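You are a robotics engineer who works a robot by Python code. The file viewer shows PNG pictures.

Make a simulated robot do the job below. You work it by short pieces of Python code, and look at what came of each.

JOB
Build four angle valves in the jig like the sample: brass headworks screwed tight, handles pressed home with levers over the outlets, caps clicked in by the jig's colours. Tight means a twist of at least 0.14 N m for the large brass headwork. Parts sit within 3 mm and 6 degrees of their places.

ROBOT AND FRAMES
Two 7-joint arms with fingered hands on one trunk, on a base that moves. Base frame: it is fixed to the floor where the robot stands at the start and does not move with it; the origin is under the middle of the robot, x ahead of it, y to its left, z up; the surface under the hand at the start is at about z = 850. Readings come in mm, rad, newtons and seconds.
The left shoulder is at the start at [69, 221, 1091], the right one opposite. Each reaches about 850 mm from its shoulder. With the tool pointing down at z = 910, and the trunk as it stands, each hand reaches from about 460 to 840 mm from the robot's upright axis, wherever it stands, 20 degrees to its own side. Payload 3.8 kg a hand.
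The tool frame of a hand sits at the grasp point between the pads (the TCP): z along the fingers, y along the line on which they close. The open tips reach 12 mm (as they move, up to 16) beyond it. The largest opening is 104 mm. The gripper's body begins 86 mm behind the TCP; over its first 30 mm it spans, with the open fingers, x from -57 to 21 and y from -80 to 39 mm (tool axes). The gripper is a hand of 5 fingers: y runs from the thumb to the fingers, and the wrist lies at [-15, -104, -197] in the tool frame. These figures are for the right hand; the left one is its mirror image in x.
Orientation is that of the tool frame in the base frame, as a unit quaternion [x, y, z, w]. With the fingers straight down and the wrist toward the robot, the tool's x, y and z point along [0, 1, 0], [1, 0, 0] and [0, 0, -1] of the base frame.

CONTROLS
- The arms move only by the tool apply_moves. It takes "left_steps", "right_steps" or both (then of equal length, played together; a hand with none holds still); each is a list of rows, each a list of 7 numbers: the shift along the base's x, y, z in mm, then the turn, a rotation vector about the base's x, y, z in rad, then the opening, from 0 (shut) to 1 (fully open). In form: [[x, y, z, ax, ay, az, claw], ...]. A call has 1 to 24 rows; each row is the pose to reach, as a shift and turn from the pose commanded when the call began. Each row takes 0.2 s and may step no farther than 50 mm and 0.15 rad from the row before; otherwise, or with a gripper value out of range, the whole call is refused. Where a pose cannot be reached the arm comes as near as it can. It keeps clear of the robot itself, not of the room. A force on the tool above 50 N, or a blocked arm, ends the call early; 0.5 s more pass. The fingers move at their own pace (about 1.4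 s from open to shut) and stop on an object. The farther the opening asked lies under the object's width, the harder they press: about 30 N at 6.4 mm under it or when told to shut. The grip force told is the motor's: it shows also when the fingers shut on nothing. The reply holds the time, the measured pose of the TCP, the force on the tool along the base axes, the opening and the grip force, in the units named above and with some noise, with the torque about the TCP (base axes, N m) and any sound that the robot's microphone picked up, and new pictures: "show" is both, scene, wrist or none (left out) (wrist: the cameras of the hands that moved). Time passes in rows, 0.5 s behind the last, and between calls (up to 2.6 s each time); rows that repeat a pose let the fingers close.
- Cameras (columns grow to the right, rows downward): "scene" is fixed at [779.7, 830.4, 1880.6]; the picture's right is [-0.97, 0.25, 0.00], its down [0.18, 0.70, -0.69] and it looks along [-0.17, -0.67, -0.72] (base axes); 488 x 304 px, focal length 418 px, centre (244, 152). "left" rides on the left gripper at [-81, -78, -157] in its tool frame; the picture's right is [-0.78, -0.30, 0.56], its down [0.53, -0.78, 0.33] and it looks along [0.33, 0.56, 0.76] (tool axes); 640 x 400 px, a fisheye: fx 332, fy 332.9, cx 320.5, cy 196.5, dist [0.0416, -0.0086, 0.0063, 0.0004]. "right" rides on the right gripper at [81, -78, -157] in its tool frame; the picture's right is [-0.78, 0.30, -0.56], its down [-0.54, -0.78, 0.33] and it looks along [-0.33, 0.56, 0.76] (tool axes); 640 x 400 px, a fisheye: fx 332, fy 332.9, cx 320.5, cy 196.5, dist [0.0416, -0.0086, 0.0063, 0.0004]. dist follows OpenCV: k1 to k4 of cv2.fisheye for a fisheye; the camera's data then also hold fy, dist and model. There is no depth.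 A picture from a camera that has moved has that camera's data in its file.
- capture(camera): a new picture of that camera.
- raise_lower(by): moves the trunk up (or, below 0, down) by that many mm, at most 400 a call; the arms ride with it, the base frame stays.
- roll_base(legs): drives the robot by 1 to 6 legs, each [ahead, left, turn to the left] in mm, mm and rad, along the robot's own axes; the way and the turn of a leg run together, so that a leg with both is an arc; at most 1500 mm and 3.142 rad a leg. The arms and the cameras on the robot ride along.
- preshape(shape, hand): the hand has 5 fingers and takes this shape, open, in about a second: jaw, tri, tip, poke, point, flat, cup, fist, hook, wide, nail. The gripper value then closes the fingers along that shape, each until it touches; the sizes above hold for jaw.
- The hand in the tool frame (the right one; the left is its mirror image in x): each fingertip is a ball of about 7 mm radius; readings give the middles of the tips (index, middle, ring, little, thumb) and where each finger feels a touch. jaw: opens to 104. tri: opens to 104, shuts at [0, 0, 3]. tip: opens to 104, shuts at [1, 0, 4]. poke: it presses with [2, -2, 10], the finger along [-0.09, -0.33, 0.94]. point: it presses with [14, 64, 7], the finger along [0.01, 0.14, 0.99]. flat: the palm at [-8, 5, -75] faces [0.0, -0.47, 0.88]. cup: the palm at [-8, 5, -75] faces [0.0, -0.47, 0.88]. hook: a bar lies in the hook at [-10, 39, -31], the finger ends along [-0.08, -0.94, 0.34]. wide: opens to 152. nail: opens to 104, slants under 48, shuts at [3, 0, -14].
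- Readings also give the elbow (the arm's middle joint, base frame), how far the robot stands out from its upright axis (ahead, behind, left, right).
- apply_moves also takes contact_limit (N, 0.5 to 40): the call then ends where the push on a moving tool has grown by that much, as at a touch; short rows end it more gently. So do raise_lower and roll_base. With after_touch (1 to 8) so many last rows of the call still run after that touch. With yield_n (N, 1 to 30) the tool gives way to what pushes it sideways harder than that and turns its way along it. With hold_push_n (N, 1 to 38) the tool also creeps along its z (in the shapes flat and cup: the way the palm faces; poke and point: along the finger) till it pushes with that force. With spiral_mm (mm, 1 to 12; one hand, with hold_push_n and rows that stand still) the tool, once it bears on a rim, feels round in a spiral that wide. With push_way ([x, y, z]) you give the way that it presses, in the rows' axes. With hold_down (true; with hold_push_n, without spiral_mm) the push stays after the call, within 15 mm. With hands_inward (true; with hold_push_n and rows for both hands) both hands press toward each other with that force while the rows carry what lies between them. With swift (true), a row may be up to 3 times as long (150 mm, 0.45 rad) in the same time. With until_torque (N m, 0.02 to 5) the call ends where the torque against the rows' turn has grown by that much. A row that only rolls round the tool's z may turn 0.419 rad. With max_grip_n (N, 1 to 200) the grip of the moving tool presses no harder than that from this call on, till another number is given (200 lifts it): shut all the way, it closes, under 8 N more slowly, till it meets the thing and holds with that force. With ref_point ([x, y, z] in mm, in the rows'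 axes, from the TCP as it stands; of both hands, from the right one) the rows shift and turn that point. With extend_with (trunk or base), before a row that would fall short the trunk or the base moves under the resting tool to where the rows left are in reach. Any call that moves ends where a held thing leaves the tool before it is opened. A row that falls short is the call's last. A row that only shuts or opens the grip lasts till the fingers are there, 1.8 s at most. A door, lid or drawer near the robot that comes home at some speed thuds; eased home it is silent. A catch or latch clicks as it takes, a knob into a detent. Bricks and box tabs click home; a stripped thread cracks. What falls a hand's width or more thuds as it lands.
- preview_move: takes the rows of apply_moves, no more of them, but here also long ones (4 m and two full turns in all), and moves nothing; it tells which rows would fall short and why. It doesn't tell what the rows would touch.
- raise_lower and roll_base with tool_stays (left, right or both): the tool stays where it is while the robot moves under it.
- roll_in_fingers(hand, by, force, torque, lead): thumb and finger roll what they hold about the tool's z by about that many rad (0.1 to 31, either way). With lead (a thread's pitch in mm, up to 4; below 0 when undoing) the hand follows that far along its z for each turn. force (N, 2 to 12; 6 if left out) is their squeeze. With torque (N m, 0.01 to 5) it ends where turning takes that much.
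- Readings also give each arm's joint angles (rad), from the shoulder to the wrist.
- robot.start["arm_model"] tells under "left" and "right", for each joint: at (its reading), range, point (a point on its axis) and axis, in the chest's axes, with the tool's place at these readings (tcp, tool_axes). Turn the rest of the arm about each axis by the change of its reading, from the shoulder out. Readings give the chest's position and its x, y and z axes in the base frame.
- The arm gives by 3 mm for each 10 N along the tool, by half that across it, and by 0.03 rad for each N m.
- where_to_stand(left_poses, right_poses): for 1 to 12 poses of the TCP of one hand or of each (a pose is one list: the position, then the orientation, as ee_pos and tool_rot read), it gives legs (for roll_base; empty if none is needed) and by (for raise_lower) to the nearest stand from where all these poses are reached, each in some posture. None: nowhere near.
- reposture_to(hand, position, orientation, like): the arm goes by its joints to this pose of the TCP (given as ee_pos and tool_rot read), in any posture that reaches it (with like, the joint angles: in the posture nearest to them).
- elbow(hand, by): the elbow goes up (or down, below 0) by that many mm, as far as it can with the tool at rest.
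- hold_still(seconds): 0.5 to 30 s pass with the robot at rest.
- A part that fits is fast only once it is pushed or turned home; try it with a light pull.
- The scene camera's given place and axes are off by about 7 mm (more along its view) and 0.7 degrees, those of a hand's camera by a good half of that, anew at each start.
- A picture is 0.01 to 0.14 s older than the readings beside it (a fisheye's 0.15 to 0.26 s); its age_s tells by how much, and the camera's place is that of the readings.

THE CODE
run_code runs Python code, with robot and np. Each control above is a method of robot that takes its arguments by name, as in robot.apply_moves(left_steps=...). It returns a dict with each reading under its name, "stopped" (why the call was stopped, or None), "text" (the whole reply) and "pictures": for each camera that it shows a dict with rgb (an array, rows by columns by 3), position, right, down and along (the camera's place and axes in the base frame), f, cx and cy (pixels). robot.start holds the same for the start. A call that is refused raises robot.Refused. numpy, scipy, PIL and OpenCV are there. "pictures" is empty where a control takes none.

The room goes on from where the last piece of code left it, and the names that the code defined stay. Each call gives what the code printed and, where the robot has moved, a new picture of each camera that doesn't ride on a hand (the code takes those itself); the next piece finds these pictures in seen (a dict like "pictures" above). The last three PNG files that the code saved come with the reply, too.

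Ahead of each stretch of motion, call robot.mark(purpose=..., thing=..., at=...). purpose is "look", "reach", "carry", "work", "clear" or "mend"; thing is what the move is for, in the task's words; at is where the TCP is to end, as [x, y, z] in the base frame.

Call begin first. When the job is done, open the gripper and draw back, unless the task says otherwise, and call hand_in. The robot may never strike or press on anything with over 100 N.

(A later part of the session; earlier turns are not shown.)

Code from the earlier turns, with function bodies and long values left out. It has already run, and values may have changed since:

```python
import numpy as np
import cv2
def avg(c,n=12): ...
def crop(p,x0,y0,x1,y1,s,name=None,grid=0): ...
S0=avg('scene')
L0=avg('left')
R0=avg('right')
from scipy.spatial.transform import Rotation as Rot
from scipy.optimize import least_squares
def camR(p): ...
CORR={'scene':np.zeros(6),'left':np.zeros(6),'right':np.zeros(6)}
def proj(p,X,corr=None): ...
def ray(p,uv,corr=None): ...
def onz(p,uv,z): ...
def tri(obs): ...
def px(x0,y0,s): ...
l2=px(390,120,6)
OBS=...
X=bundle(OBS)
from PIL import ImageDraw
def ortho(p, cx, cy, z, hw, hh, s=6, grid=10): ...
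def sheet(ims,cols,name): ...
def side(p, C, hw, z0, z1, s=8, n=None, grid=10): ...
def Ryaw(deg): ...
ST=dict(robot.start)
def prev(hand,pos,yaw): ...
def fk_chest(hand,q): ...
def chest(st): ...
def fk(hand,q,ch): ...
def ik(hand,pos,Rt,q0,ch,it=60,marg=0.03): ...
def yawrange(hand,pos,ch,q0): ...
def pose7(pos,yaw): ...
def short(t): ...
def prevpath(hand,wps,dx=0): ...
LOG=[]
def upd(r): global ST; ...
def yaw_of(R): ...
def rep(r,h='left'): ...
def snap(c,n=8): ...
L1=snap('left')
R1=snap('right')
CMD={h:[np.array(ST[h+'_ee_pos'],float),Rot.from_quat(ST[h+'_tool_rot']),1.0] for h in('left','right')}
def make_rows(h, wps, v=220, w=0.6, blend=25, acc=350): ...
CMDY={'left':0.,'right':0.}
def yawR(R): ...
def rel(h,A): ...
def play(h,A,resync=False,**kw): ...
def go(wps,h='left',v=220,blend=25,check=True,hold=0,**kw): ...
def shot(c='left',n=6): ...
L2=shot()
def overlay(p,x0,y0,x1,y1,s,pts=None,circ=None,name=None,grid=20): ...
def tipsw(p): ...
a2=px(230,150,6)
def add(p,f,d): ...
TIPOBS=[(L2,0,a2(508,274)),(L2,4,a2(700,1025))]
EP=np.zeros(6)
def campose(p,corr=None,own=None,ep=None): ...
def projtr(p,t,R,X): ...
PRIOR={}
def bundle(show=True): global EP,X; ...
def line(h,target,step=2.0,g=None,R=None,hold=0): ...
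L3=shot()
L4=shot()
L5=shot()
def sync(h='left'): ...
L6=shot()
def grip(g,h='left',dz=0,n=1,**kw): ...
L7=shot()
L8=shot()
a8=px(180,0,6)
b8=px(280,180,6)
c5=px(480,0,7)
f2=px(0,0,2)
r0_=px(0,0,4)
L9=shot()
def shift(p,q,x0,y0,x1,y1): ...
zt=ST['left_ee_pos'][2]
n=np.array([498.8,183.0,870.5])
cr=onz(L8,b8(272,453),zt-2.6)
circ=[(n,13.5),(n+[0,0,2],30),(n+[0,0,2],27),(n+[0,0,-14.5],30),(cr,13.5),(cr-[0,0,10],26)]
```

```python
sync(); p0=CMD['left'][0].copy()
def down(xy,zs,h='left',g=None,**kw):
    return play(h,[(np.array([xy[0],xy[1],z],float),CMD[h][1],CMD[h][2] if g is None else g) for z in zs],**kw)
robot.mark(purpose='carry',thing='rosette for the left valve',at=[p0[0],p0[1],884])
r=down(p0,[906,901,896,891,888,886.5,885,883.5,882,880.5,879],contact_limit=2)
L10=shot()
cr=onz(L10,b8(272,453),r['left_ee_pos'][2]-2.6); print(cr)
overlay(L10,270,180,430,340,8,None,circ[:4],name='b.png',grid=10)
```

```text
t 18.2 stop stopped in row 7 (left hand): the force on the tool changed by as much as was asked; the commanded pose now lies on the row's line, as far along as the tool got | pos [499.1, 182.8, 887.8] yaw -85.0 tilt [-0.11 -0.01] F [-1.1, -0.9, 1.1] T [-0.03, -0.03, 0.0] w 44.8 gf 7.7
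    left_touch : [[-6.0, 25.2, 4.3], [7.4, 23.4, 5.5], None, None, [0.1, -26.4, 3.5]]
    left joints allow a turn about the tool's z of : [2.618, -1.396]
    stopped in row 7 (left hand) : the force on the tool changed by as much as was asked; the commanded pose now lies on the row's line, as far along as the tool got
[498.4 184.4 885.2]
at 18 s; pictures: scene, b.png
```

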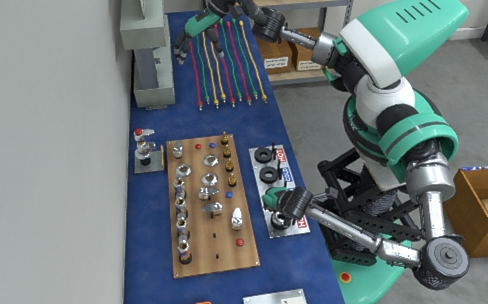

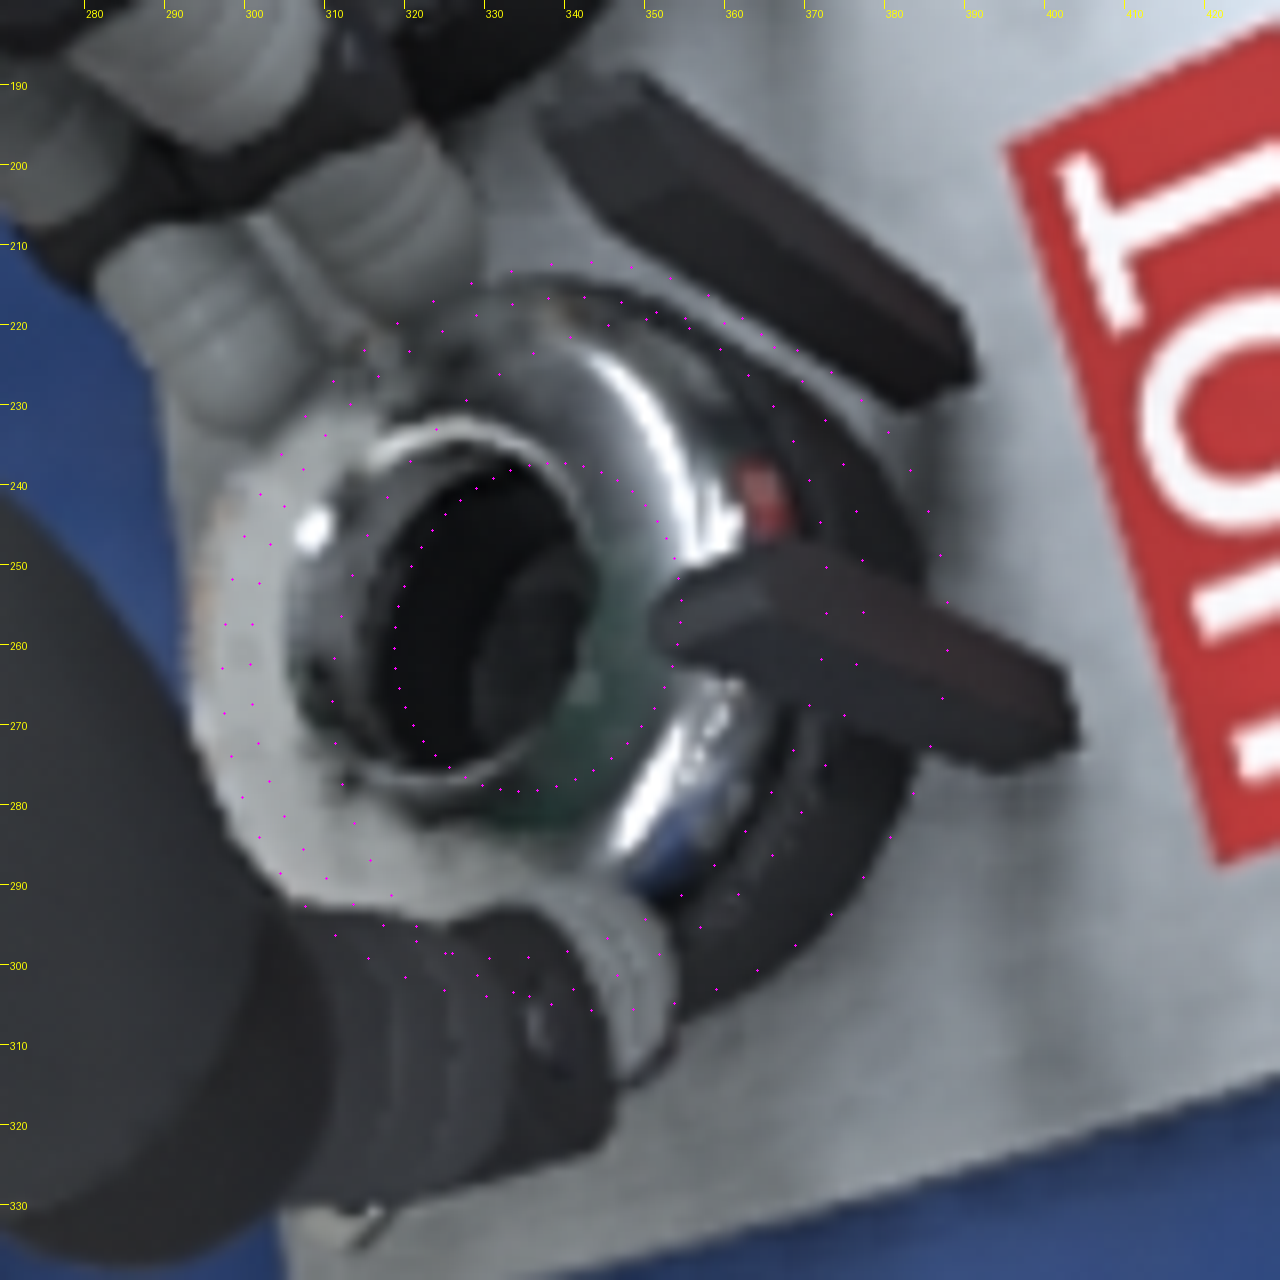

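```python
from scipy.ndimage import map_coordinates
def edge_pts(p,A,B,chan,n=14,w=4.0,marg=0.15,sign=-1):
    # find the edge near the 3D segment A-B; the signal falls (sign -1) toward the right-hand side of A->B in the picture
    out=[]
    for a in np.linspace(marg,1-marg,n):
        P0=A+(B-A)*a; uv=proj(p,P0); d=proj(p,P0+(B-A)*0.01)-uv; d/=np.linalg.norm(d); nn=np.array([-d[1],d[0]])
        ts=np.arange(-w,w+.01,0.25); q=uv+ts[:,None]*nn
        if q.min()<1 or q[:,0].max()>chan.shape[1]-2 or q[:,1].max()>chan.shape[0]-2: continue
        v=map_coordinates(chan,[q[:,1],q[:,0]],order=1)
        out.append((q,v,ts,uv,nn))
    return out
def label_corners(p,i,w=5.0):
    im=p['f32']; chan=(im[...,0]-im[...,2]) if i in(1,4) else (im[...,2]-im[...,0]); chan=chan/(im.mean(2)+30)
    C=[X['l%d%s'%(i,k)] for k in 'abcd']; zc=np.mean([c[2] for c in C]); cen=np.mean(C,0); lines=[]
    for k in range(4):
        pts=[]
        for q,v,ts,uv,nn in edge_pts(p,C[k],C[(k+1)%4],chan,w=w):
            if np.dot(proj(p,cen)-uv,nn)>0: q=q[::-1]; v=v[::-1]
            g=-(v[4:]-v[:-4]); j=np.argmax(g+1e-4*np.arange(len(g)))
            js=[jj for jj in range(1,len(g)-1) if g[jj]>=g[jj-1] and g[jj]>=g[jj+1] and g[jj]>0.5*g.max()]
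            if not js or g.max()<0.12: continue
            j=js[-1]; lo=max(j-3,0); ww=np.clip(g[lo:j+4]-0.5*g[j],0,None); jj=(ww*np.arange(lo,lo+len(ww))).sum()/ww.sum()+2
            pts.append(onz(p,q[0]+(q[1]-q[0])*jj,zc)[:2])
        if len(pts)<7: lines.append(None); continue
        pts=np.array(pts); vx,vy,x0,y0=cv2.fitLine(pts.astype(np.float32),cv2.DIST_HUBER,0.2,0.01,0.01).ravel()
        res=np.abs((pts-[x0,y0])@[-vy,vx]); lines.append((np.array([x0,y0]),np.array([vx,vy])) if np.median(res)<0.3 else None)
    out={}
    for k in range(4):
        a,b=lines[k-1],lines[k]
        if a is None or b is None: continue
        t=np.linalg.solve(np.c_[a[1],-b[1]],b[0]-a[0]); uv=proj(p,np.r_[a[0]+t[0]*a[1],zc])
        if 0<uv[0]<p['rgb'].shape[1] and 0<uv[1]<p['rgb'].shape[0]: out['l%d%s'%(i,'abcd'[k])]=tuple(uv)
    return out
def auto_labels(p,w=5.0):
    o={}
    for i in (1,2,3,4): o.update(label_corners(p,i,w))
    return o
def setobs(p,d):
    for n,uv in d.items():
        OBS[n]=[o for o in OBS.get(n,[]) if o[0] is not p]+[(p,uv)]
for nm,p in dict(L0=L0,L1=L1,R0=R0,R1=R1,L8=L8,L10=L10).items():
    o=auto_labels(p,w=7 if p is L10 else 3.5); print(nm,{k:(np.array(v)-proj(p,X[k])).round(1).tolist() for k,v in o.items()}); setobs(p,o)
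overlay(L10,150,0,460,345,4,X,name='a.png')
```

```text
L0 {'l1a': [-0.0, 0.1], 'l1b': [0.2, 0.6], 'l1c': [-0.8, 0.5], 'l1d': [0.2, -0.2], 'l2a': [0.3, 0.0], 'l2b': [0.3, 0.6], 'l2c': [-0.8, 0.4], 'l2d': [0.6, -0.2], 'l3a': [0.6, 0.6], 'l3b': [-0.3, 0.3], 'l3c': [-0.3, -0.3], 'l3d': [0.3, -0.5], 'l4a': [0.6, 0.1], 'l4b': [-0.1, 0.4], 'l4c': [-0.6, 0.2], 'l4d': [0.3, -0.6]}
L1 {'l1a': [0.0, 0.4], 'l2a': [0.7, 0.2], 'l2b': [0.1, 0.8], 'l2c': [-0.6, 0.5], 'l2d': [0.6, -0.1], 'l3a': [0.8, 0.7], 'l3b': [-0.4, 0.8], 'l3c': [-0.4, -0.3], 'l3d': [0.5, 0.2], 'l4a': [0.9, 0.7], 'l4b': [-0.2, 0.9], 'l4c': [-0.4, 0.1], 'l4d': [0.5, -0.1]}
R0 {'l1a': [-0.4, 0.3], 'l1b': [-0.3, 0.4], 'l1c': [-1.1, -0.7], 'l1d': [0.5, 0.2], 'l2b': [-0.7, 0.5], 'l2c': [-0.9, -0.8]}
R1 {}
L8 {'l1a': [-0.3, -0.1], 'l1d': [-0.2, -0.2], 'l2a': [-0.1, -0.2], 'l2b': [-0.1, 0.3], 'l2c': [0.0, -0.0], 'l2d': [-0.2, 0.1], 'l3a': [-0.0, -0.5], 'l3b': [0.3, 0.3], 'l3c': [-0.7, 0.6], 'l3d': [-0.2, -0.4], 'l4a': [0.0, -0.9], 'l4b': [0.7, 0.2], 'l4c': [-0.5, 0.8], 'l4d': [-0.9, -0.2]}
L10 {'l1a': [-2.3, 1.5], 'l2a': [-2.3, 1.3], 'l2b': [-1.8, 1.0], 'l2c': [-1.5, 1.2], 'l2d': [-1.5, 1.2], 'l3a': [-1.1, 0.8], 'l3b': [-1.9, 1.9], 'l3c': [-2.2, 1.7], 'l3d': [-1.6, 1.0], 'l4a': [-1.3, 0.9], 'l4b': [-0.9, 1.6]}
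at 18 s; pictures: a.png
```

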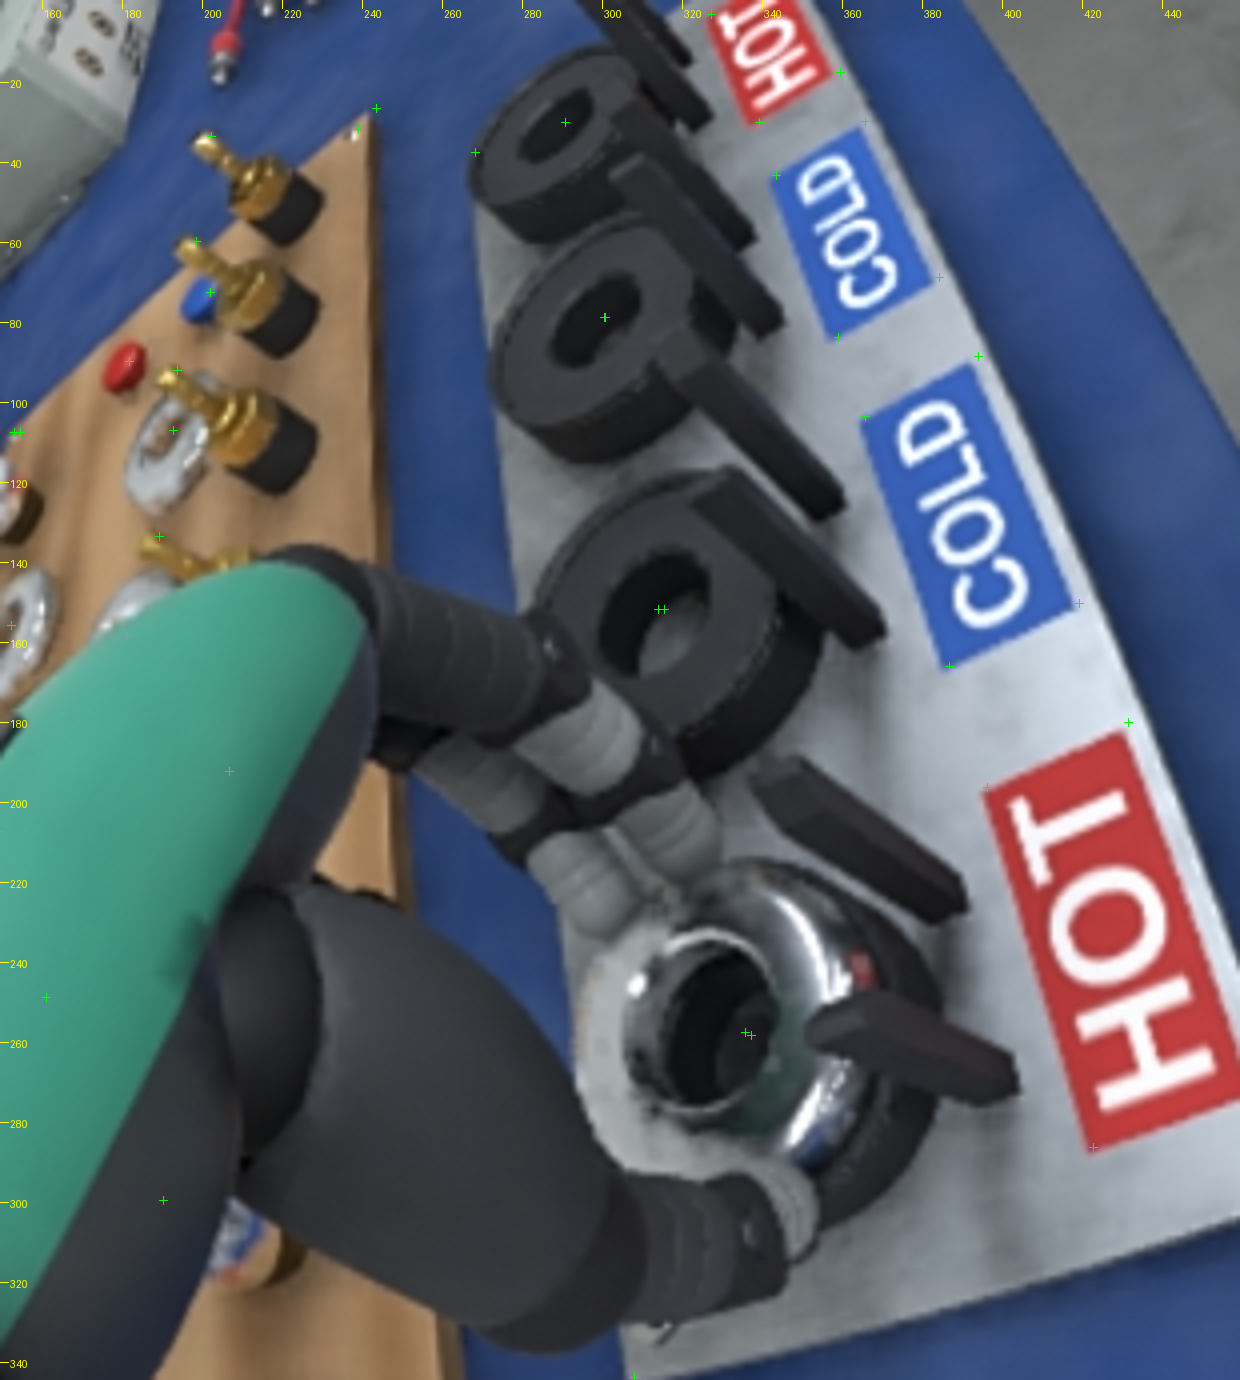

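```python
a10=px(150,0,4)
add(L10,a10,dict(nest1=(555,127),nest2=(596,321),nest3=(655,616),hw1=(203,144),hw2=(188,249),hw3=(168,379),capR1=(124,366),bs2=(354,135),bc2=(369,112),l4c=(1124,730),l4d=(1265,1090)))
OBS['l4d']=[o for o in OBS['l4d'] if o[0] is not L10]
for i in (1,2,3,4):
    k='nest%d'%i; OBS[k]=[o for o in OBS[k] if not any(o[0] is q for q in (S0,L0,L1,R0,R1))]
OBS['nest4']+= [(L0,l2(280,744))]
def bundle(show=True,se=(3,3,1.5,.002,.003,.004),he=1.0,tipw=1.0):
    global EP,X
    names=[n for n in OBS if len(OBS[n])>=2 or (n in PRIOR and OBS[n])]; cams=['scene','left','right']; pics=[]
    for n in names:
        for p,uv in OBS[n]:
            if not any(p is q for q in pics): pics.append(p)
    X0=np.array([X[n] if n in X else tri(OBS[n]) for n in names])
    sig={'scene':np.array([4,4,7,.007,.007,.007]),'left':np.array([2.3,2.3,3.5,.004,.004,.004])*he,'right':np.array([2.3,2.3,3.5,.004,.004,.004])*he}
    se=np.array(se); so=np.array([.7,.7,.7,.002,.002,.002]); npar=24+6*len(pics)
    SO=[so*p.get('loose',1) for p in pics]
    per=[([i for i,n in enumerate(names) for q,uv in OBS[n] if q is p],np.array([uv for n in names for q,uv in OBS[n] if q is p])) for p in pics]
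    groups=[[names.index(n) for n in g if n in names] for g in LEVEL]
    pi=[names.index(n) for n in PRIOR if n in names]; pv=np.array([PRIOR[n][0] for n in PRIOR if n in names]).reshape(-1,3); ps=np.array([PRIOR[n][1] for n in PRIOR if n in names]).reshape(-1,3)
    TW=[tipsw(p)[i] if not hasattr(i,'__len__') else p['tcp']+p['Rt'].apply(i) for p,i,uv in TIPOBS]
    def f(x):
        C={c:x[6*i:6*i+6]*sig[c] for i,c in enumerate(cams)}; e=x[18:24]*se; XX=x[npar:].reshape(-1,3); res=[x[:npar]]
        for k,p in enumerate(pics):
            t,R=campose(p,C[p['cam']],x[24+6*k:30+6*k]*SO[k],e)
            res.append(((projtr(p,t,R,XX[per[k][0]])-per[k][1])/0.4).ravel())
        for (p,i,uv),W in zip(TIPOBS,TW):
            t,R=campose(p,C[p['cam']],np.zeros(6),e); res.append((projtr(p,t,R,W)-uv)/1.5*tipw)
        res.append(((XX[pi]-pv)/ps).ravel())
        for g in groups: res.append((XX[g,2]-XX[g,2].mean())/0.2)
        return np.concatenate(res)
    o=least_squares(f,np.concatenate([np.zeros(npar),X0.ravel()]),loss='soft_l1',f_scale=2,ftol=1e-5)
    for i,c in enumerate(cams): CORR[c]=o.x[6*i:6*i+6]*sig[c]
    EP=o.x[18:24]*se
    for k,p in enumerate(pics): p['own']=o.x[24+6*k:30+6*k]*SO[k]
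    X.update(dict(zip(names,o.x[npar:].reshape(-1,3))))
    print('cost %.1f'%o.cost,{c:(CORR[c][:3],CORR[c][3:]*57.3) for c in cams},'EP',EP[:3],EP[3:]*57.3)
    for p in pics: print(p['cam'],p['own'][:3],p['own'][3:]*57.3)
    print('tips',[(projtr(p,*campose(p,None,np.zeros(6)),W)-uv).round(1).tolist() for (p,i,uv),W in zip(TIPOBS,TW)])
    if show:
        for n in names:
            if show is True or n in show: print(n,X[n],np.array([np.linalg.norm(proj(p,X[n])-uv) for p,uv in OBS[n]]).round(1))
LEVEL=[['l%d%s'%(i,k) for i in (1,2,3,4) for k in 'abcd']+['jc1','jc2','jc3','jc4'],['bs1','bs2','bs3','bs4'],['capR1','capR2','capB1','capB2'],['bore%d'%i for i in (1,2,3,4)],['hw%d'%i for i in (1,2,3,4)],['nest%d'%i for i in (1,2,3,4)],['lip%d'%i for i in (1,2,3,4)],['ros%d'%i for i in (1,2,3,4)],['hd%d'%i for i in (1,2,3,4)]]
KEY=['nest1','nest2','nest3','nest4','lip1','lip4','bs1','bs3','l1a','l4a','capR2','hw1','bore1','ros1','hd3']
bundle(KEY)
L1['loose']=R1['loose']=np.array([6,2,2,1,2,1])
bundle(KEY,se=(.2,.2,.2,.0003,.0003,.0003),he=2)
```

```text
cost 116.5 {'scene': (array([-0.26, -2.32,  1.12]), array([-0.11,  0.2 , -0.5 ])), 'left': (array([ 1.13, -0.02, -6.84]), array([-0.  ,  0.27,  0.03])), 'right': (array([-0.06, -0.02,  3.67]), array([ 0.13, -0.15,  0.25]))} EP [-3.95  0.11  0.24] [-0.   -0.2  -0.03]
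scene [-0.01 -0.06  0.04] [0.02 0.03 0.01]
left [0.03 0.15 0.01] [-0.05  0.   -0.03]
right [-0.22 -0.14  0.04] [ 0.05 -0.03  0.04]
left [ 0.41 -0.2  -0.51] [-0.04  0.01 -0.06]
right [ 0.29  0.1  -0.14] [ 0.01  0.01 -0.05]
left [-0.63  0.26  1.27] [ 0.05 -0.12 -0.14]
left [-0.47 -0.44 -0.44] [-0.02  0.02 -0.2 ]
left [ 0.85 -0.05 -0.32] [-0.04 -0.05  0.03]
left [-0.2   0.38  0.33] [-0.02  0.1   1.05]
tips [[-0.8, 1.7], [-0.3, 2.4]]
capR2 [633.05 225.56 863.91] [0.1 0.1 0.2 0.3 0.7 0.2]
bs1 [ 775.82 -217.84  856.56] [0.2 0.2 0.1 0.1]
bs3 [602.54 294.23 856.52] [0.4 0.1 0.8 0.3]
bore1 [769.75  20.4  922.68] [0.  0.2 0.3 0.4 0.2 0.3]
hw1 [ 589.79 -173.2   903.98] [0.1 0.4 0.5 0.2 0.2 0.4 0.2]
nest1 [478.66 -76.49 870.86] [0.5 0.6]
nest2 [485.24  10.3  870.86] [0.3 0.3]
nest3 [491.91  97.26 870.85] [0.4 0.4]
nest4 [498.93 183.5  870.83] [0.3 0.7]
ros1 [651.06 -99.6  865.17] [0.2 0.3 0.2 0.3 0.3]
hd3 [673.14 107.6  889.11] [0.3 0.1 0.3 0.2 0.4 0.2 0.3]
l1a [434.08 -41.28 856.3 ] [0.2 0.1 0.4 0.1 0.7]
l4a [455.34 217.75 856.39] [0.2 0.5 0.2 0. ]
lip1 [478.96 -75.96 870.62] [0.3 0.3 0.4 0.4 0.3]
lip4 [499.72 182.6  870.58] [0.2 0.1]
cost 114.8 {'scene': (array([-0.9 , -1.05,  7.39]), array([-0.13,  0.21, -0.56])), 'left': (array([ 0.55,  1.06, -6.13]), array([-0.02,  0.32,  0.  ])), 'right': (array([-2.44,  1.59,  2.82]), array([ 0.21, -0.29,  0.29]))} EP [-0.06  0.    0.05] [ 0.   -0.01  0.  ]
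scene [ 0.01 -0.07 -0.03] [0.02 0.03 0.02]
left [-0.66  0.16  0.28] [-0.02  0.01 -0.03]
right [-0.16 -0.1   0.29] [ 0.04 -0.06  0.04]
left [ 4.37 -0.21 -1.96] [ 0.01  0.19 -0.03]
right [ 5.66  0.48 -1.6 ] [-0.01  0.23 -0.04]
left [-0.01  0.25  1.26] [ 0.03 -0.15 -0.1 ]
left [ 0.11 -0.45 -0.3 ] [-0.02 -0.01 -0.16]
left [ 1.34 -0.13 -0.76] [-0.03 -0.05  0.04]
left [-0.6   0.27  0.24] [-0.03  0.15  1.03]
tips [[-0.2, 0.0], [0.5, 0.9]]
capR2 [633.47 226.33 864.43] [0.1 0.1 0.2 0.3 0.6 0.2]
bs1 [ 775.21 -213.83  857.04] [0.2 0.2 0.1 0.1]
bs3 [603.15 294.55 857.  ] [0.4 0.1 0.8 0.3]
bore1 [769.4   22.49 922.55] [0.  0.1 0.3 0.4 0.1 0.3]
hw1 [ 590.89 -170.01  904.23] [0.  0.4 0.5 0.2 0.2 0.4 0.2]
nest1 [480.24 -73.71 871.55] [0.5 0.5]
nest2 [486.7   12.47 871.55] [0.3 0.3]
nest3 [493.26  98.83 871.54] [0.4 0.4]
nest4 [500.23 184.52 871.52] [0.3 0.8]
ros1 [651.53 -96.76 865.57] [0.2 0.4 0.1 0.3 0.3]
hd3 [673.35 109.12 889.36] [0.3 0.1 0.3 0.2 0.4 0.1 0.3]
l1a [435.95 -39.11 856.93] [0.2 0.2 0.4 0.2 0.7]
l4a [456.88 218.46 857.03] [0.1 0.4 0.2 0. ]
lip1 [480.61 -73.51 871.27] [0.3 0.3 0.3 0.4 0.2]
lip4 [501.07 183.56 871.23] [0.2 0.1]
at 18 s; pictures: none, as the robot has not moved
```

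```python
L5['loose']=np.array([3,3,2,2,2,10]); L2['loose']=np.array([2,2,2,1.5,1.5,2])
TIPOBS=[(L2,0,a2(508,274)),(L2,4,a2(700,1025)),(L7,0,px(250,160,6)(420,290)),(L7,4,px(250,160,6)(545,848)),(L7,1,px(250,160,6)(295,378))]
PRIOR={'bc2':(np.array([555,-207,858.]),np.array([50,50,0.7])),'bc1':(np.array([785,-225,858.]),np.array([50,50,0.7]))}
SE=(.2,.2,.2,.0003,.0003,.0003)
bundle(KEY,se=SE,he=1.5)
for p in (L10,L8): print(onz(p,b8(272,453),p['tcp'][2]-2.6),p['tcp'])
n=X['nest4']
cr=onz(L10,b8(272,453),L10['tcp'][2]-2.6)
circ=[(n,13.5),(n+[0,0,2],30),(n+[0,0,2],27),(np.r_[n[:2],X['l4a'][2]],30),(cr,13.5),(cr-[0,0,10],26)]
overlay(L10,270,180,430,340,8,None,circ,name='b.png',grid=10)
```

```text
cost 99.6 {'scene': (array([-0.6 , -0.72,  7.19]), array([-0.09,  0.21, -0.65])), 'left': (array([ 0.43,  0.97, -7.27]), array([-0.02,  0.33,  0.01])), 'right': (array([-2.35,  0.68,  1.74]), array([ 0.2 , -0.3 ,  0.23]))} EP [-0.05  0.03  0.05] [-0.   -0.01  0.  ]
scene [ 0.   -0.06 -0.03] [0.02 0.04 0.02]
left [-0.48  0.54  0.28] [-0.01 -0.01  0.04]
right [-0.16 -0.1   0.28] [ 0.04 -0.06  0.04]
left [ 4.62  0.49 -1.92] [0.   0.18 0.04]
right [ 5.67  0.59 -1.65] [ 0.    0.23 -0.04]
left [ 0.02 -0.05  1.45] [-0.01 -0.14 -0.03]
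left [ 0.14 -0.76 -0.07] [-0.07 -0.01 -0.1 ]
left [ 1.63  0.36 -0.65] [-0.04 -0.03  0.13]
left [-1.3   0.17  0.51] [-0.05  0.17  1.29]
tips [[-0.1, 0.2], [0.5, 0.3], [2.1, -0.5], [0.4, 0.5], [1.3, 0.6]]
capR2 [632.73 226.71 865.9 ] [0.1 0.1 0.2 0.5 0.6 0.2]
bs1 [ 774.86 -212.81  858.67] [0.1 0.2 0.1 0.1]
bs3 [602.1  294.79 858.65] [0.4 0.1 0.6 0.2]
bore1 [769.22  23.33 923.71] [0.1 0.2 0.4 0.5 0.1 0.5]
hw1 [ 590.72 -169.24  905.76] [0.  0.4 0.5 0.3 0.2 0.4 0.1]
nest1 [480.01 -72.87 873.3 ] [0.5 0.5]
nest2 [486.36  13.2  873.3 ] [0.3 0.3]
nest3 [492.8   99.4  873.29] [0.4 0.4]
nest4 [499.84 184.59 873.27] [0.2 0.7]
ros1 [651.28 -96.03 866.97] [0.2 0.3 0.2 0.3 0.3]
hd3 [672.93 109.71 890.68] [0.3 0.1 0.3 0.2 0.4 0.1 0.2]
l1a [435.81 -38.62 858.54] [0.2 0.2 0.4 0.2 0.7]
l4a [456.43 218.65 858.64] [0.1 0.4 0.2 0. ]
lip1 [480.46 -72.94 872.87] [0.3 0.3 0.3 0.4 0.2]
lip4 [500.57 183.84 872.83] [0.2 0.1]
[498.93 183.57 885.2 ] [499.1 182.8 887.8]
[500.93 182.85 908.4 ] [501.2 183.2 911. ]
at 18 s; pictures: b.png
```

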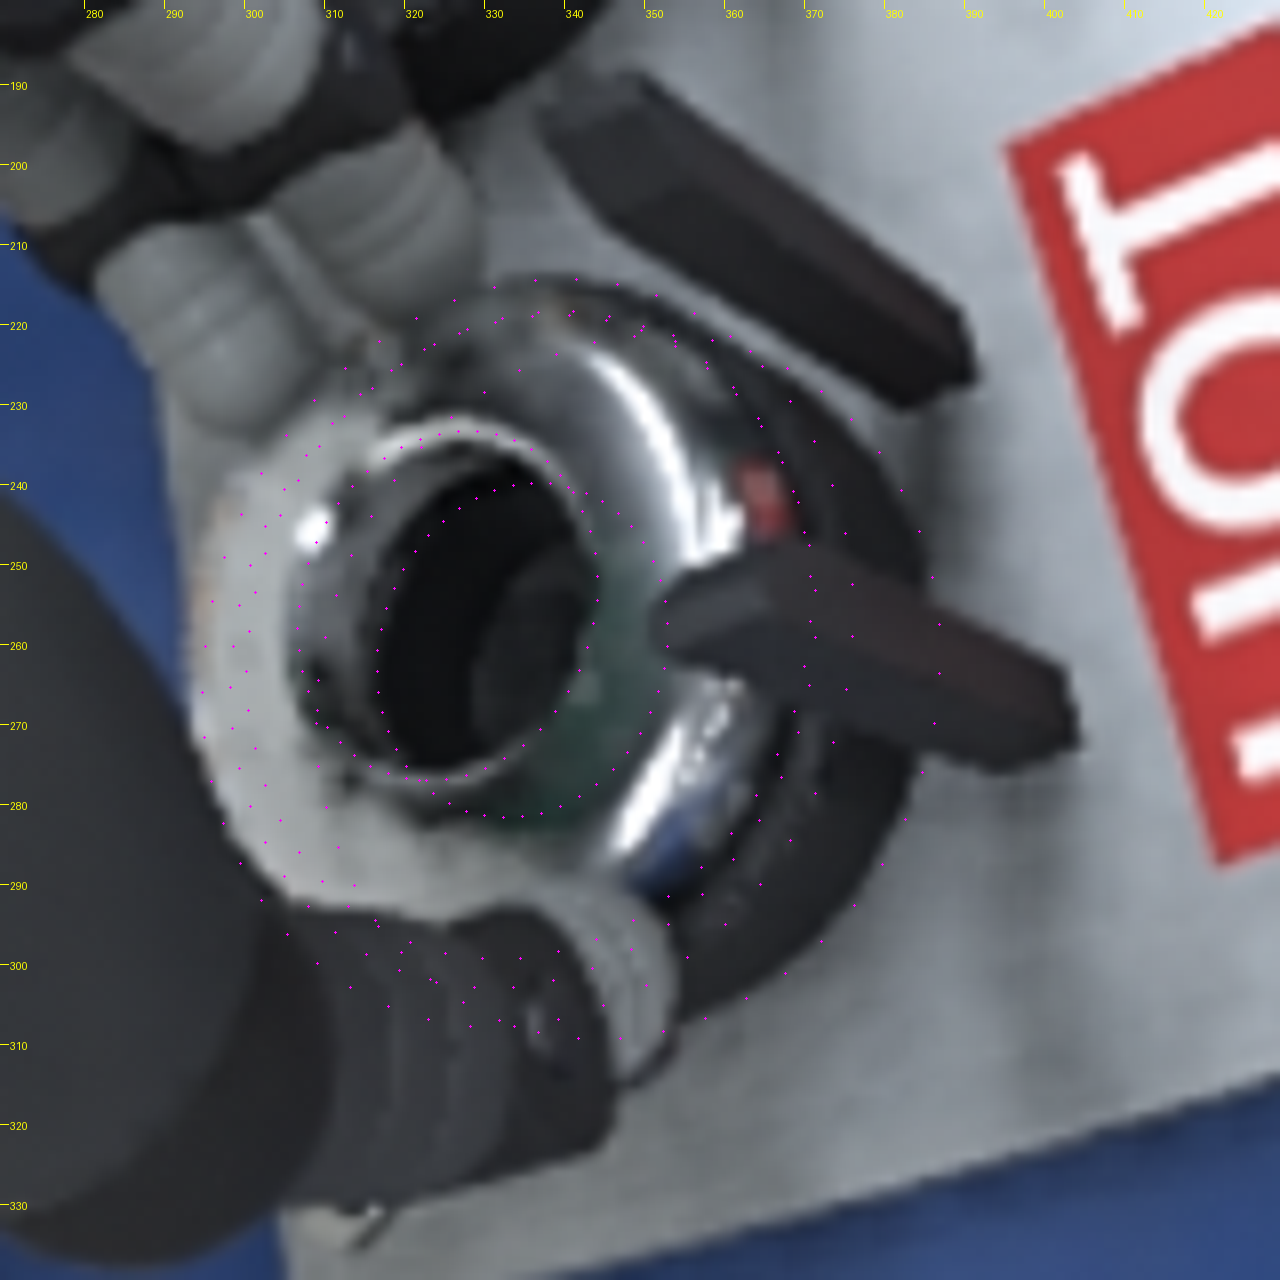

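```python
sync(); p0=CMD['left'][0].copy(); R=CMD['left'][1]
robot.mark(purpose='carry',thing='rosette for the left valve',at=list(p0+[1.2,0.9,-0.5]))
r=play('left',[(p0+[1.2,0.9,0.3],R,0.3),(p0+[1.2,0.9,-0.6],R,0.3)])
p0=CMD['left'][0].copy()
robot.mark(purpose='clear',thing='rosette for the left valve',at=list(p0+[0,0,40]))
r=play('left',[(p0,R,0.6),(p0+[0,0,3],R,0.6),(p0+[0,0,12],R,0.6),(p0+[1,0,25],R,0.6),(p0+[3,0,36],R,0.6),(p0+[5,0,42],R,0.6)])
L11=shot(); setobs(L11,auto_labels(L11))
def fitpose(p,extra=None,sp=1.0,sr=0.004):
    ob=[(X[n],uv) for n in OBS if n in X for q,uv in OBS[n] if q is p]+(extra or [])
    XX=np.array([o[0] for o in ob]); UV=np.array([o[1] for o in ob]); so=np.array([sp]*3+[sr]*3)
    o=least_squares(lambda x:np.r_[x,((projtr(p,*campose(p,None,x*so),XX)-UV)/0.4).ravel()],np.zeros(6),loss='soft_l1',f_scale=2)
    p['own']=o.x*so; print('fitpose n',len(ob),p['own'][:3],p['own'][3:]*57.3,'rms %.2f'%np.sqrt(np.mean((proj(p,XX)-UV)**2)))
fitpose(L11)
n=X['nest4']
circ=[(n+[0,0,2],30),(n+[0,0,10],13.5),(n,26)]
overlay(L11,290,190,440,340,8,None,circ,name='b.png',grid=10)
```

```text
t 18.8 stop None | pos [502.7, 183.7, 888.3] yaw -85.0 tilt [-0.11 -0.01] F [0.0, 0.7, 0.7] T [-0.05, 0.02, 0.0] w 44.8 gf 7.8
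    left_touch : [[-5.4, 25.2, 4.3], [7.0, 23.6, 5.3], None, None, [0.8, -25.9, 2.8]]
    left joints allow a turn about the tool's z of : [2.618, -3.142]
t 21.3 stop None | pos [504.5, 183.8, 929.8] yaw -85.0 tilt [-0.12  0.11] F [0.4, 0.3, 0.1] T [0.02, 0.02, 0.03] w 64.1 gf 0.0
    left joints allow a turn about the tool's z of : [2.618, -3.665]
fitpose n 14 [ 0.09 -0.67 -0.2 ] [-0.01 -0.05 -0.1 ] rms 0.15
at 21 s; pictures: scene, b.png
```

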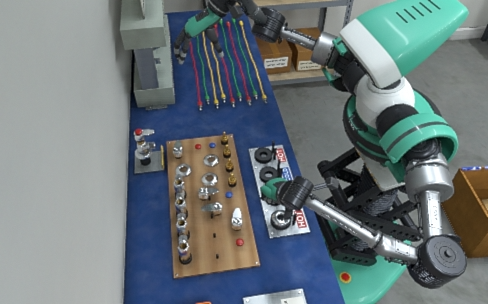

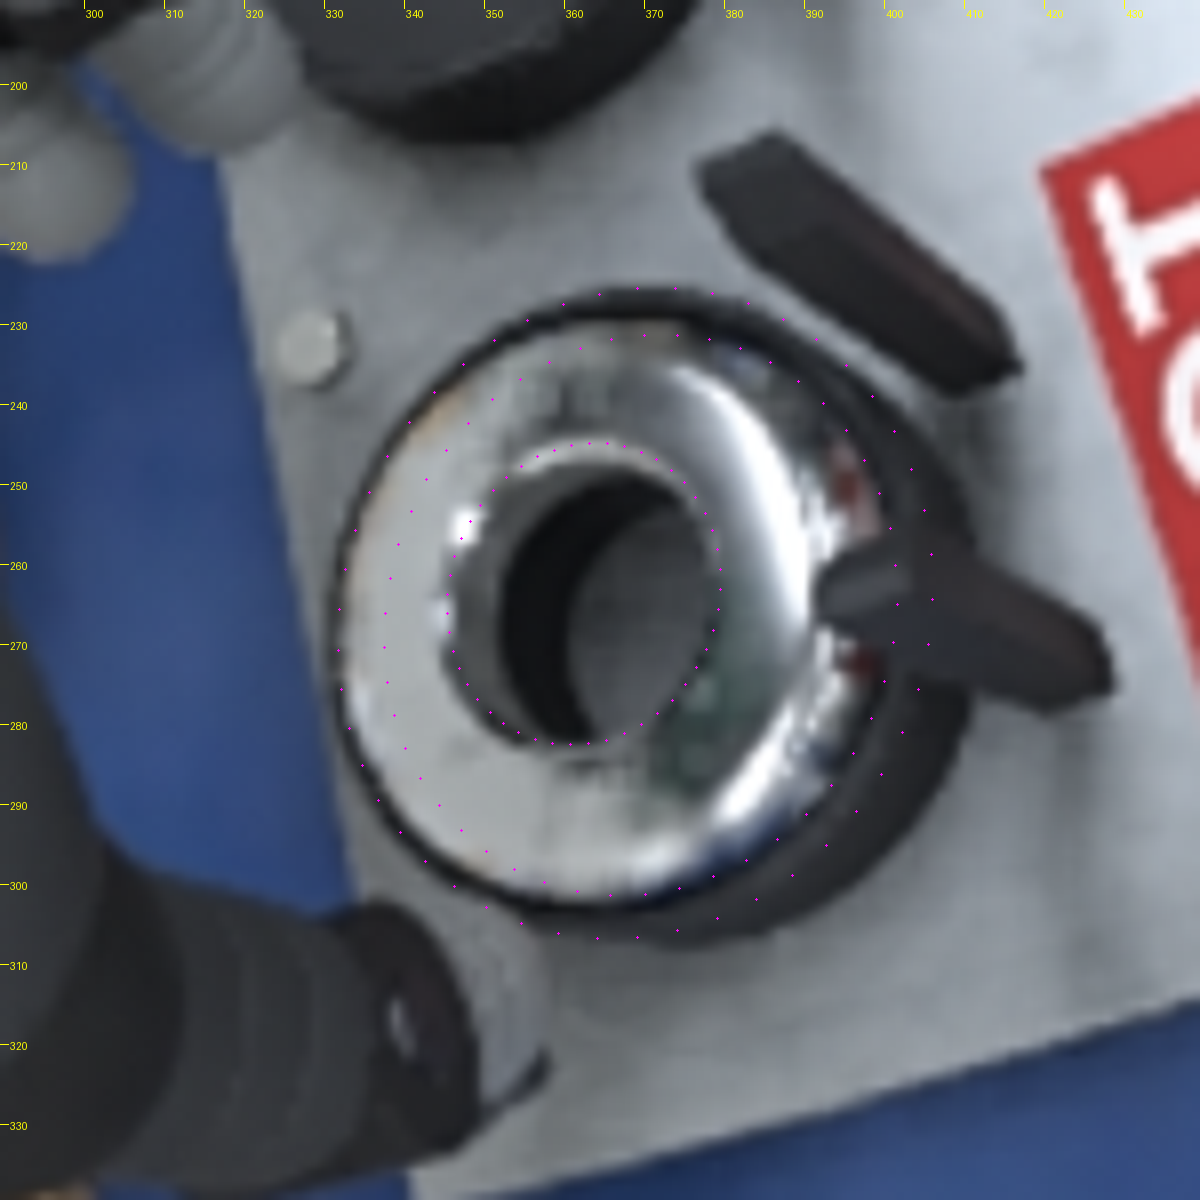

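```python
import re,ast
def ptips(h,row):
    t=robot.preview_move(**{h+'_steps':[row]})['text']
    m=re.search(r'%s fingertips at the last pose[^\[]*(\[\[.*?\]\])'%h,t)
    return np.array(ast.literal_eval(m.group(1))) if m else t
g=CMD['left'][2]
print(ptips('left',[0,0,0,0,0,0,g]),ptips('left',[0,0,0,0,0,0,g]))
print(ptips('left',[0,0,0,0,0,np.pi,g])); print(ptips('left',[0,0,0,0,0,0.5,g]))
import time
def cmdpose(h='left',n=4):
    g=float(CMD[h][2]); A=[];b=[]
    T=np.array(ST[h+'_fingertips']); out=[]
    for k in range(n):
        d=np.ones(3)*(k/n); P=ptips(h,list(d)+[0,0,0,g])
        out.append((P-d-CMD[h][1].apply(T)).mean(0))
    return np.mean(out,0),np.array(out)
t=time.time(); print(cmdpose(),CMD['left'][0],ST['left_ee_pos'],time.time()-t)
print(ptips('left',[0,0,0,0,0,0,g])-CMD['left'][1].apply(ST['left_fingertips']))
```

```text
[[500. 146. 926.]
 [518. 147. 926.]
 [530. 194. 985.]
 [542. 196. 992.]
 [502. 224. 927.]] [[500. 146. 926.]
 [518. 147. 926.]
 [530. 194. 985.]
 [542. 196. 992.]
 [502. 224. 927.]]
[[511. 223. 926.]
 [493. 223. 926.]
 [481. 176. 985.]
 [470. 173. 992.]
 [509. 146. 927.]]
[[519. 148. 926.]
 [535. 157. 926.]
 [523. 204. 985.]
 [532. 212. 992.]
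 [484. 217. 927.]]
(array([505.74, 184.34, 930.31]), array([[505.62, 184.52, 930.18],
       [505.57, 184.27, 929.93],
       [505.92, 184.22, 930.68],
       [505.87, 184.37, 930.43]])) [505.3 183.7 929.2] [504.5, 183.8, 929.8] 0.7062087059020996
[[505.86 184.56 930.6 ]
 [506.22 184.11 929.6 ]
 [505.08 185.09 930.1 ]
 [505.29 184.16 930.  ]
 [505.64 184.67 930.6 ]]
at 21 s; pictures: scene
```

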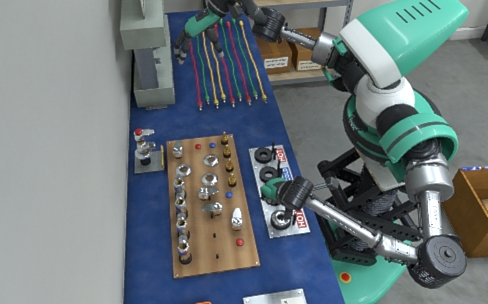

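```python
def sync(h='left'): CMD[h][0]=cmdpose(h)[0]
def play(h,A,**kw):
    r=None
    for i in range(0,len(A),24):
        B=A[i:i+24]
        r=upd(robot.apply_moves(**{h+'_steps':rel(h,B)},**kw)); LOG.append(r['text'])
        CMD[h]=[np.array(B[-1][0],float),B[-1][1],float(B[-1][2])]
        if r['stopped'] or 'hold_push_n' in kw or 'yield_n' in kw:
            if kw.get('until_torque') or 'yield_n' in kw or np.linalg.norm((B[-1][1]*B[0][1].inv()).as_rotvec())>0.01: CMD[h][1]=Ryaw(yawR(Rot.from_quat(r[h+'_tool_rot'])))
            sync(h)
        CMDY[h]=yawR(CMD[h][1])
        if r['stopped']: break
    rep(r,h); return r
def rep(r,h='left'):
    R=Rot.from_quat(r[h+'_tool_rot']); z=R.as_matrix()[:,2]
    print('t',r['time'],'| cmd',CMD[h][0].round(1),'pos',r[h+'_ee_pos'],'yaw %.1f'%yawR(R),'tilt',np.degrees(z[:2]).round(1),'F',r.get(h+'_mean force',r[h+'_ft_force']),'T',r[h+'_wrist_torque'],'w',r[h+'_grip_width'],'gf',r[h+'_grasp_force'])
    if r['stopped']: print('   STOP',r['stopped'][:200])
    for ln in r['text'].split('\n'):
        k=ln.split(':')[0]
        if k not in robot.start and not k.startswith(('stopped in','right_','left joints allow','left_mean')): print('   >',ln)
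sync()
Lb=np.array([X['l%d%s'%(i,k)][:2] for i in (1,2,3,4) for k in 'abcd']).reshape(4,4,2).mean(1)
d=np.polyfit(np.arange(4),Lb,1)[0]; print('pitch',np.linalg.norm(d),'angle',np.degrees(np.arctan2(d[0],d[1])))
JA=-np.degrees(np.arctan2(d[0],d[1])); EY=d/np.linalg.norm(d); EX=np.array([EY[1],-EY[0]])
cn=np.mean([(X['nest%d'%i]+X['lip%d'%i])[:2]/2 for i in (1,2,3,4)],0)
NEST={i:np.r_[cn+(i-2.5)*86*EY,873.3] for i in (1,2,3,4)}; print(NEST)
print({k:X[k] for k in X if k.startswith(('ros','hd','cap','bore','hw'))})
def pick_ros(c,yaw,thing,zt=945):
    p0=CMD['left'][0]
    robot.mark(purpose='reach',thing=thing,at=[c[0],c[1],871])
    go([([p0[0],p0[1],max(zt,p0[2])],None,0.62),([c[0],c[1],zt],yaw,0.62),([c[0],c[1],895],yaw,0.62)],v=200,blend=20,hold=1)
    p=shot()
    return p
L12=pick_ros(X['ros3'],-65,'rosette for the second valve')
c=X['ros3']
def circ_ortho(p,c,z,hw,rads,s=7):
    im=ortho(p,c[0],c[1],z,hw,hw,s); d=ImageDraw.Draw(im)
    for rad in rads:
        for a in np.linspace(0,2*np.pi,37): 
            u=(hw+rad*np.cos(a))*s; v=(hw+rad*np.sin(a))*s; d.ellipse([u-1,v-1,u+1,v+1],fill=(255,0,255))
    return im
sheet([circ_ortho(L12,c,868,50,[13.5])],1,'b.png'); overlay(L12,0,0,640,400,2,X,name='a.png')
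```

```text
pitch 85.94594271806986 angle 4.473893837384816
{1: array([480.19, -72.86, 873.3 ]), 2: array([486.9 ,  12.88, 873.3 ]), 3: array([493.61,  98.62, 873.3 ]), 4: array([500.32, 184.36, 873.3 ])}
{'capR1': array([ 682.45, -166.06,  865.98]), 'capB1': array([ 635.09, -160.46,  865.93]), 'capB2': array([626.31,  58.53, 866.  ]), 'capR2': array([632.73, 226.71, 865.9 ]), 'bore1': array([769.22,  23.33, 923.71]), 'bore2': array([775.01,  94.42, 923.79]), 'bore3': array([780.84, 166.18, 923.77]), 'bore4': array([786.42, 237.88, 923.73]), 'hw1': array([ 590.72, -169.24,  905.76]), 'hw2': array([ 595.29, -107.6 ,  905.67]), 'hw3': array([600.38, -46.62, 905.78]), 'hw4': array([605.49,  15.15, 905.71]), 'ros1': array([651.28, -96.03, 866.97]), 'ros2': array([746.07, -74.18, 866.99]), 'ros3': array([671.63, -17.99, 866.97]), 'ros4': array([707.04, 223.74, 867.04]), 'hd1': array([ 754.03, -142.32,  890.72]), 'hd2': array([702.24,  45.92, 890.64]), 'hd3': array([672.93, 109.71, 890.68]), 'hd4': array([628.64, 174.  , 890.7 ])}
t 24.1 | cmd [671.6 -18.  895. ] pos [671.7, -17.2, 893.7] yaw -65.0 tilt [-0.1 -0. ] F [-0.3, -0.3, 0.0] T [0.02, -0.01, 0.03] w 65.1 gf 0.1
at 24 s; pictures: scene, b.png, a.png
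```

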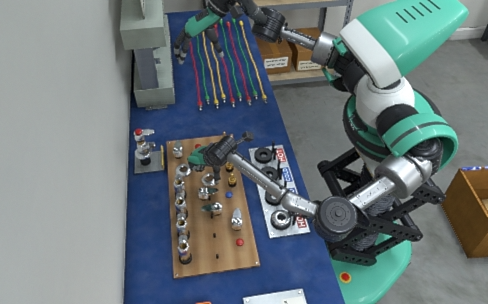

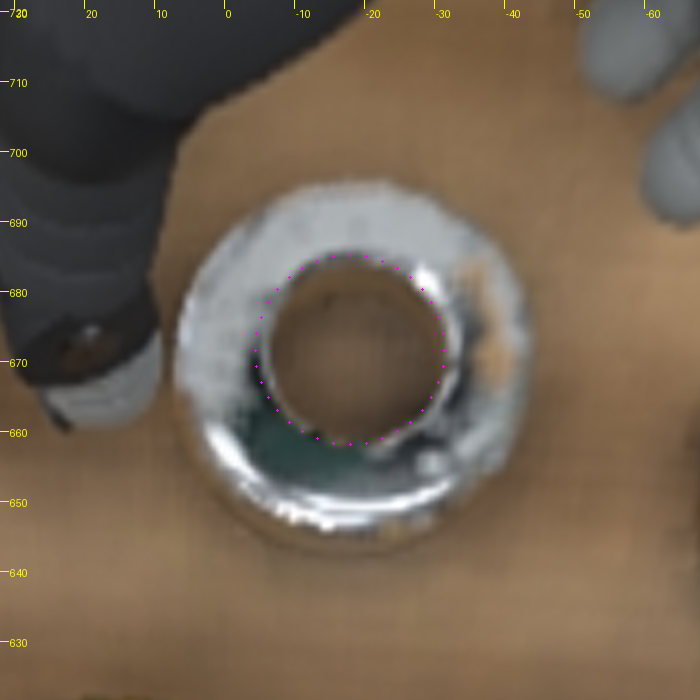

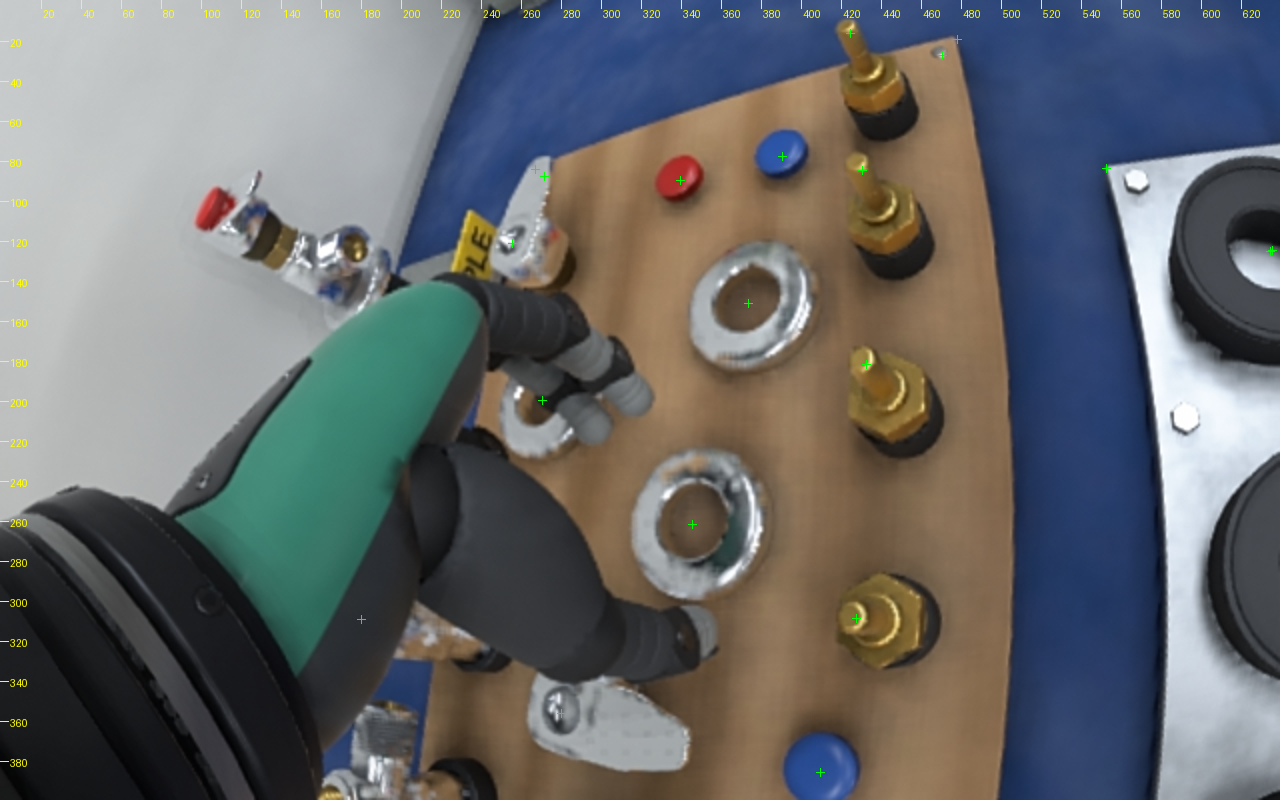

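```python
def take_ros(c,thing):
    R=CMD['left'][1]
    A=[(np.array([c[0],c[1],z]),R,0.62) for z in (891,884,877,873,871.2)]+[(np.array([c[0],c[1],871.2]),R,0.3)]
    r=play('left',A,max_grip_n=8)
    assert 42<r['left_grip_width']<49
def put_ros(n,yaw,thing,zt=942):
    p0=CMD['left'][0]
    robot.mark(purpose='carry',thing=thing,at=[n[0],n[1],888])
    go([([p0[0],p0[1],zt],None,None),([n[0]+3,n[1],zt],yaw,None),([n[0],n[1],900],yaw,None)],v=200,blend=18)
    r=down(n,[896,892,890,888.6,887.4,886.2,885],contact_limit=2)
    p=shot(); setobs(p,auto_labels(p)); fitpose(p)
    cr=onz(p,b8(272,453),CMD['left'][0][2]-2.6)
    circ=[(n+[0,0,2],30),(n+[0,0,12],13.5),(n+[0,0,2],26)]
    overlay(p,270,180,430,340,8,None,circ,name='b.png',grid=10)
    return p
take_ros([671.5,-18.4],'rosette for the second valve')
L13=put_ros(NEST[3],-65,'rosette for the second valve')
```

```text
t 26.7 | cmd [671.5 -18.4 871.2] pos [670.3, -17.1, 871.4] yaw -65.0 tilt [-0.1 -0. ] F [-0.2, 0.6, 0.4] T [-0.01, -0.02, 0.0] w 45.1 gf 8.4
   > left_touch: [[-8.0, 24.1, 4.8], [6.4, 22.9, 2.3], -, -, [1.3, -26.6, 2.7]]
t 29.3 | cmd [493.6  98.6 900. ] pos [493.7, 99.2, 899.7] yaw -65.0 tilt [-0.1 -0. ] F [-0.2, 0.1, -0.1] T [0.0, -0.02, 0.02] w 43.7 gf 8.1
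   > left_touch: [[-8.5, 24.3, 4.2], [5.7, 23.3, 3.9], -, -, [-0.1, -26.4, 2.9]]
t 31.0 | cmd [493.5  99.1 888.7] pos [493.6, 99.1, 888.9] yaw -65.0 tilt [-0.1 -0. ] F [-0.6, 0.4, -0.7] T [0.01, -0.02, -0.01] w 43.7 gf 8.3
   STOP stopped in row 6 (left hand): the force on the tool changed by as much as was asked; the commanded pose now lies on the row's line, as far along as the tool got
   > left_touch: [[-7.7, 24.1, 4.2], [6.6, 23.0, 3.7], -, -, [-0.8, -27.5, 2.4]]
fitpose n 12 [0.47 1.   0.2 ] [-0.12 -0.02 -0.01] rms 0.28
at 31 s; pictures: scene, b.png
```

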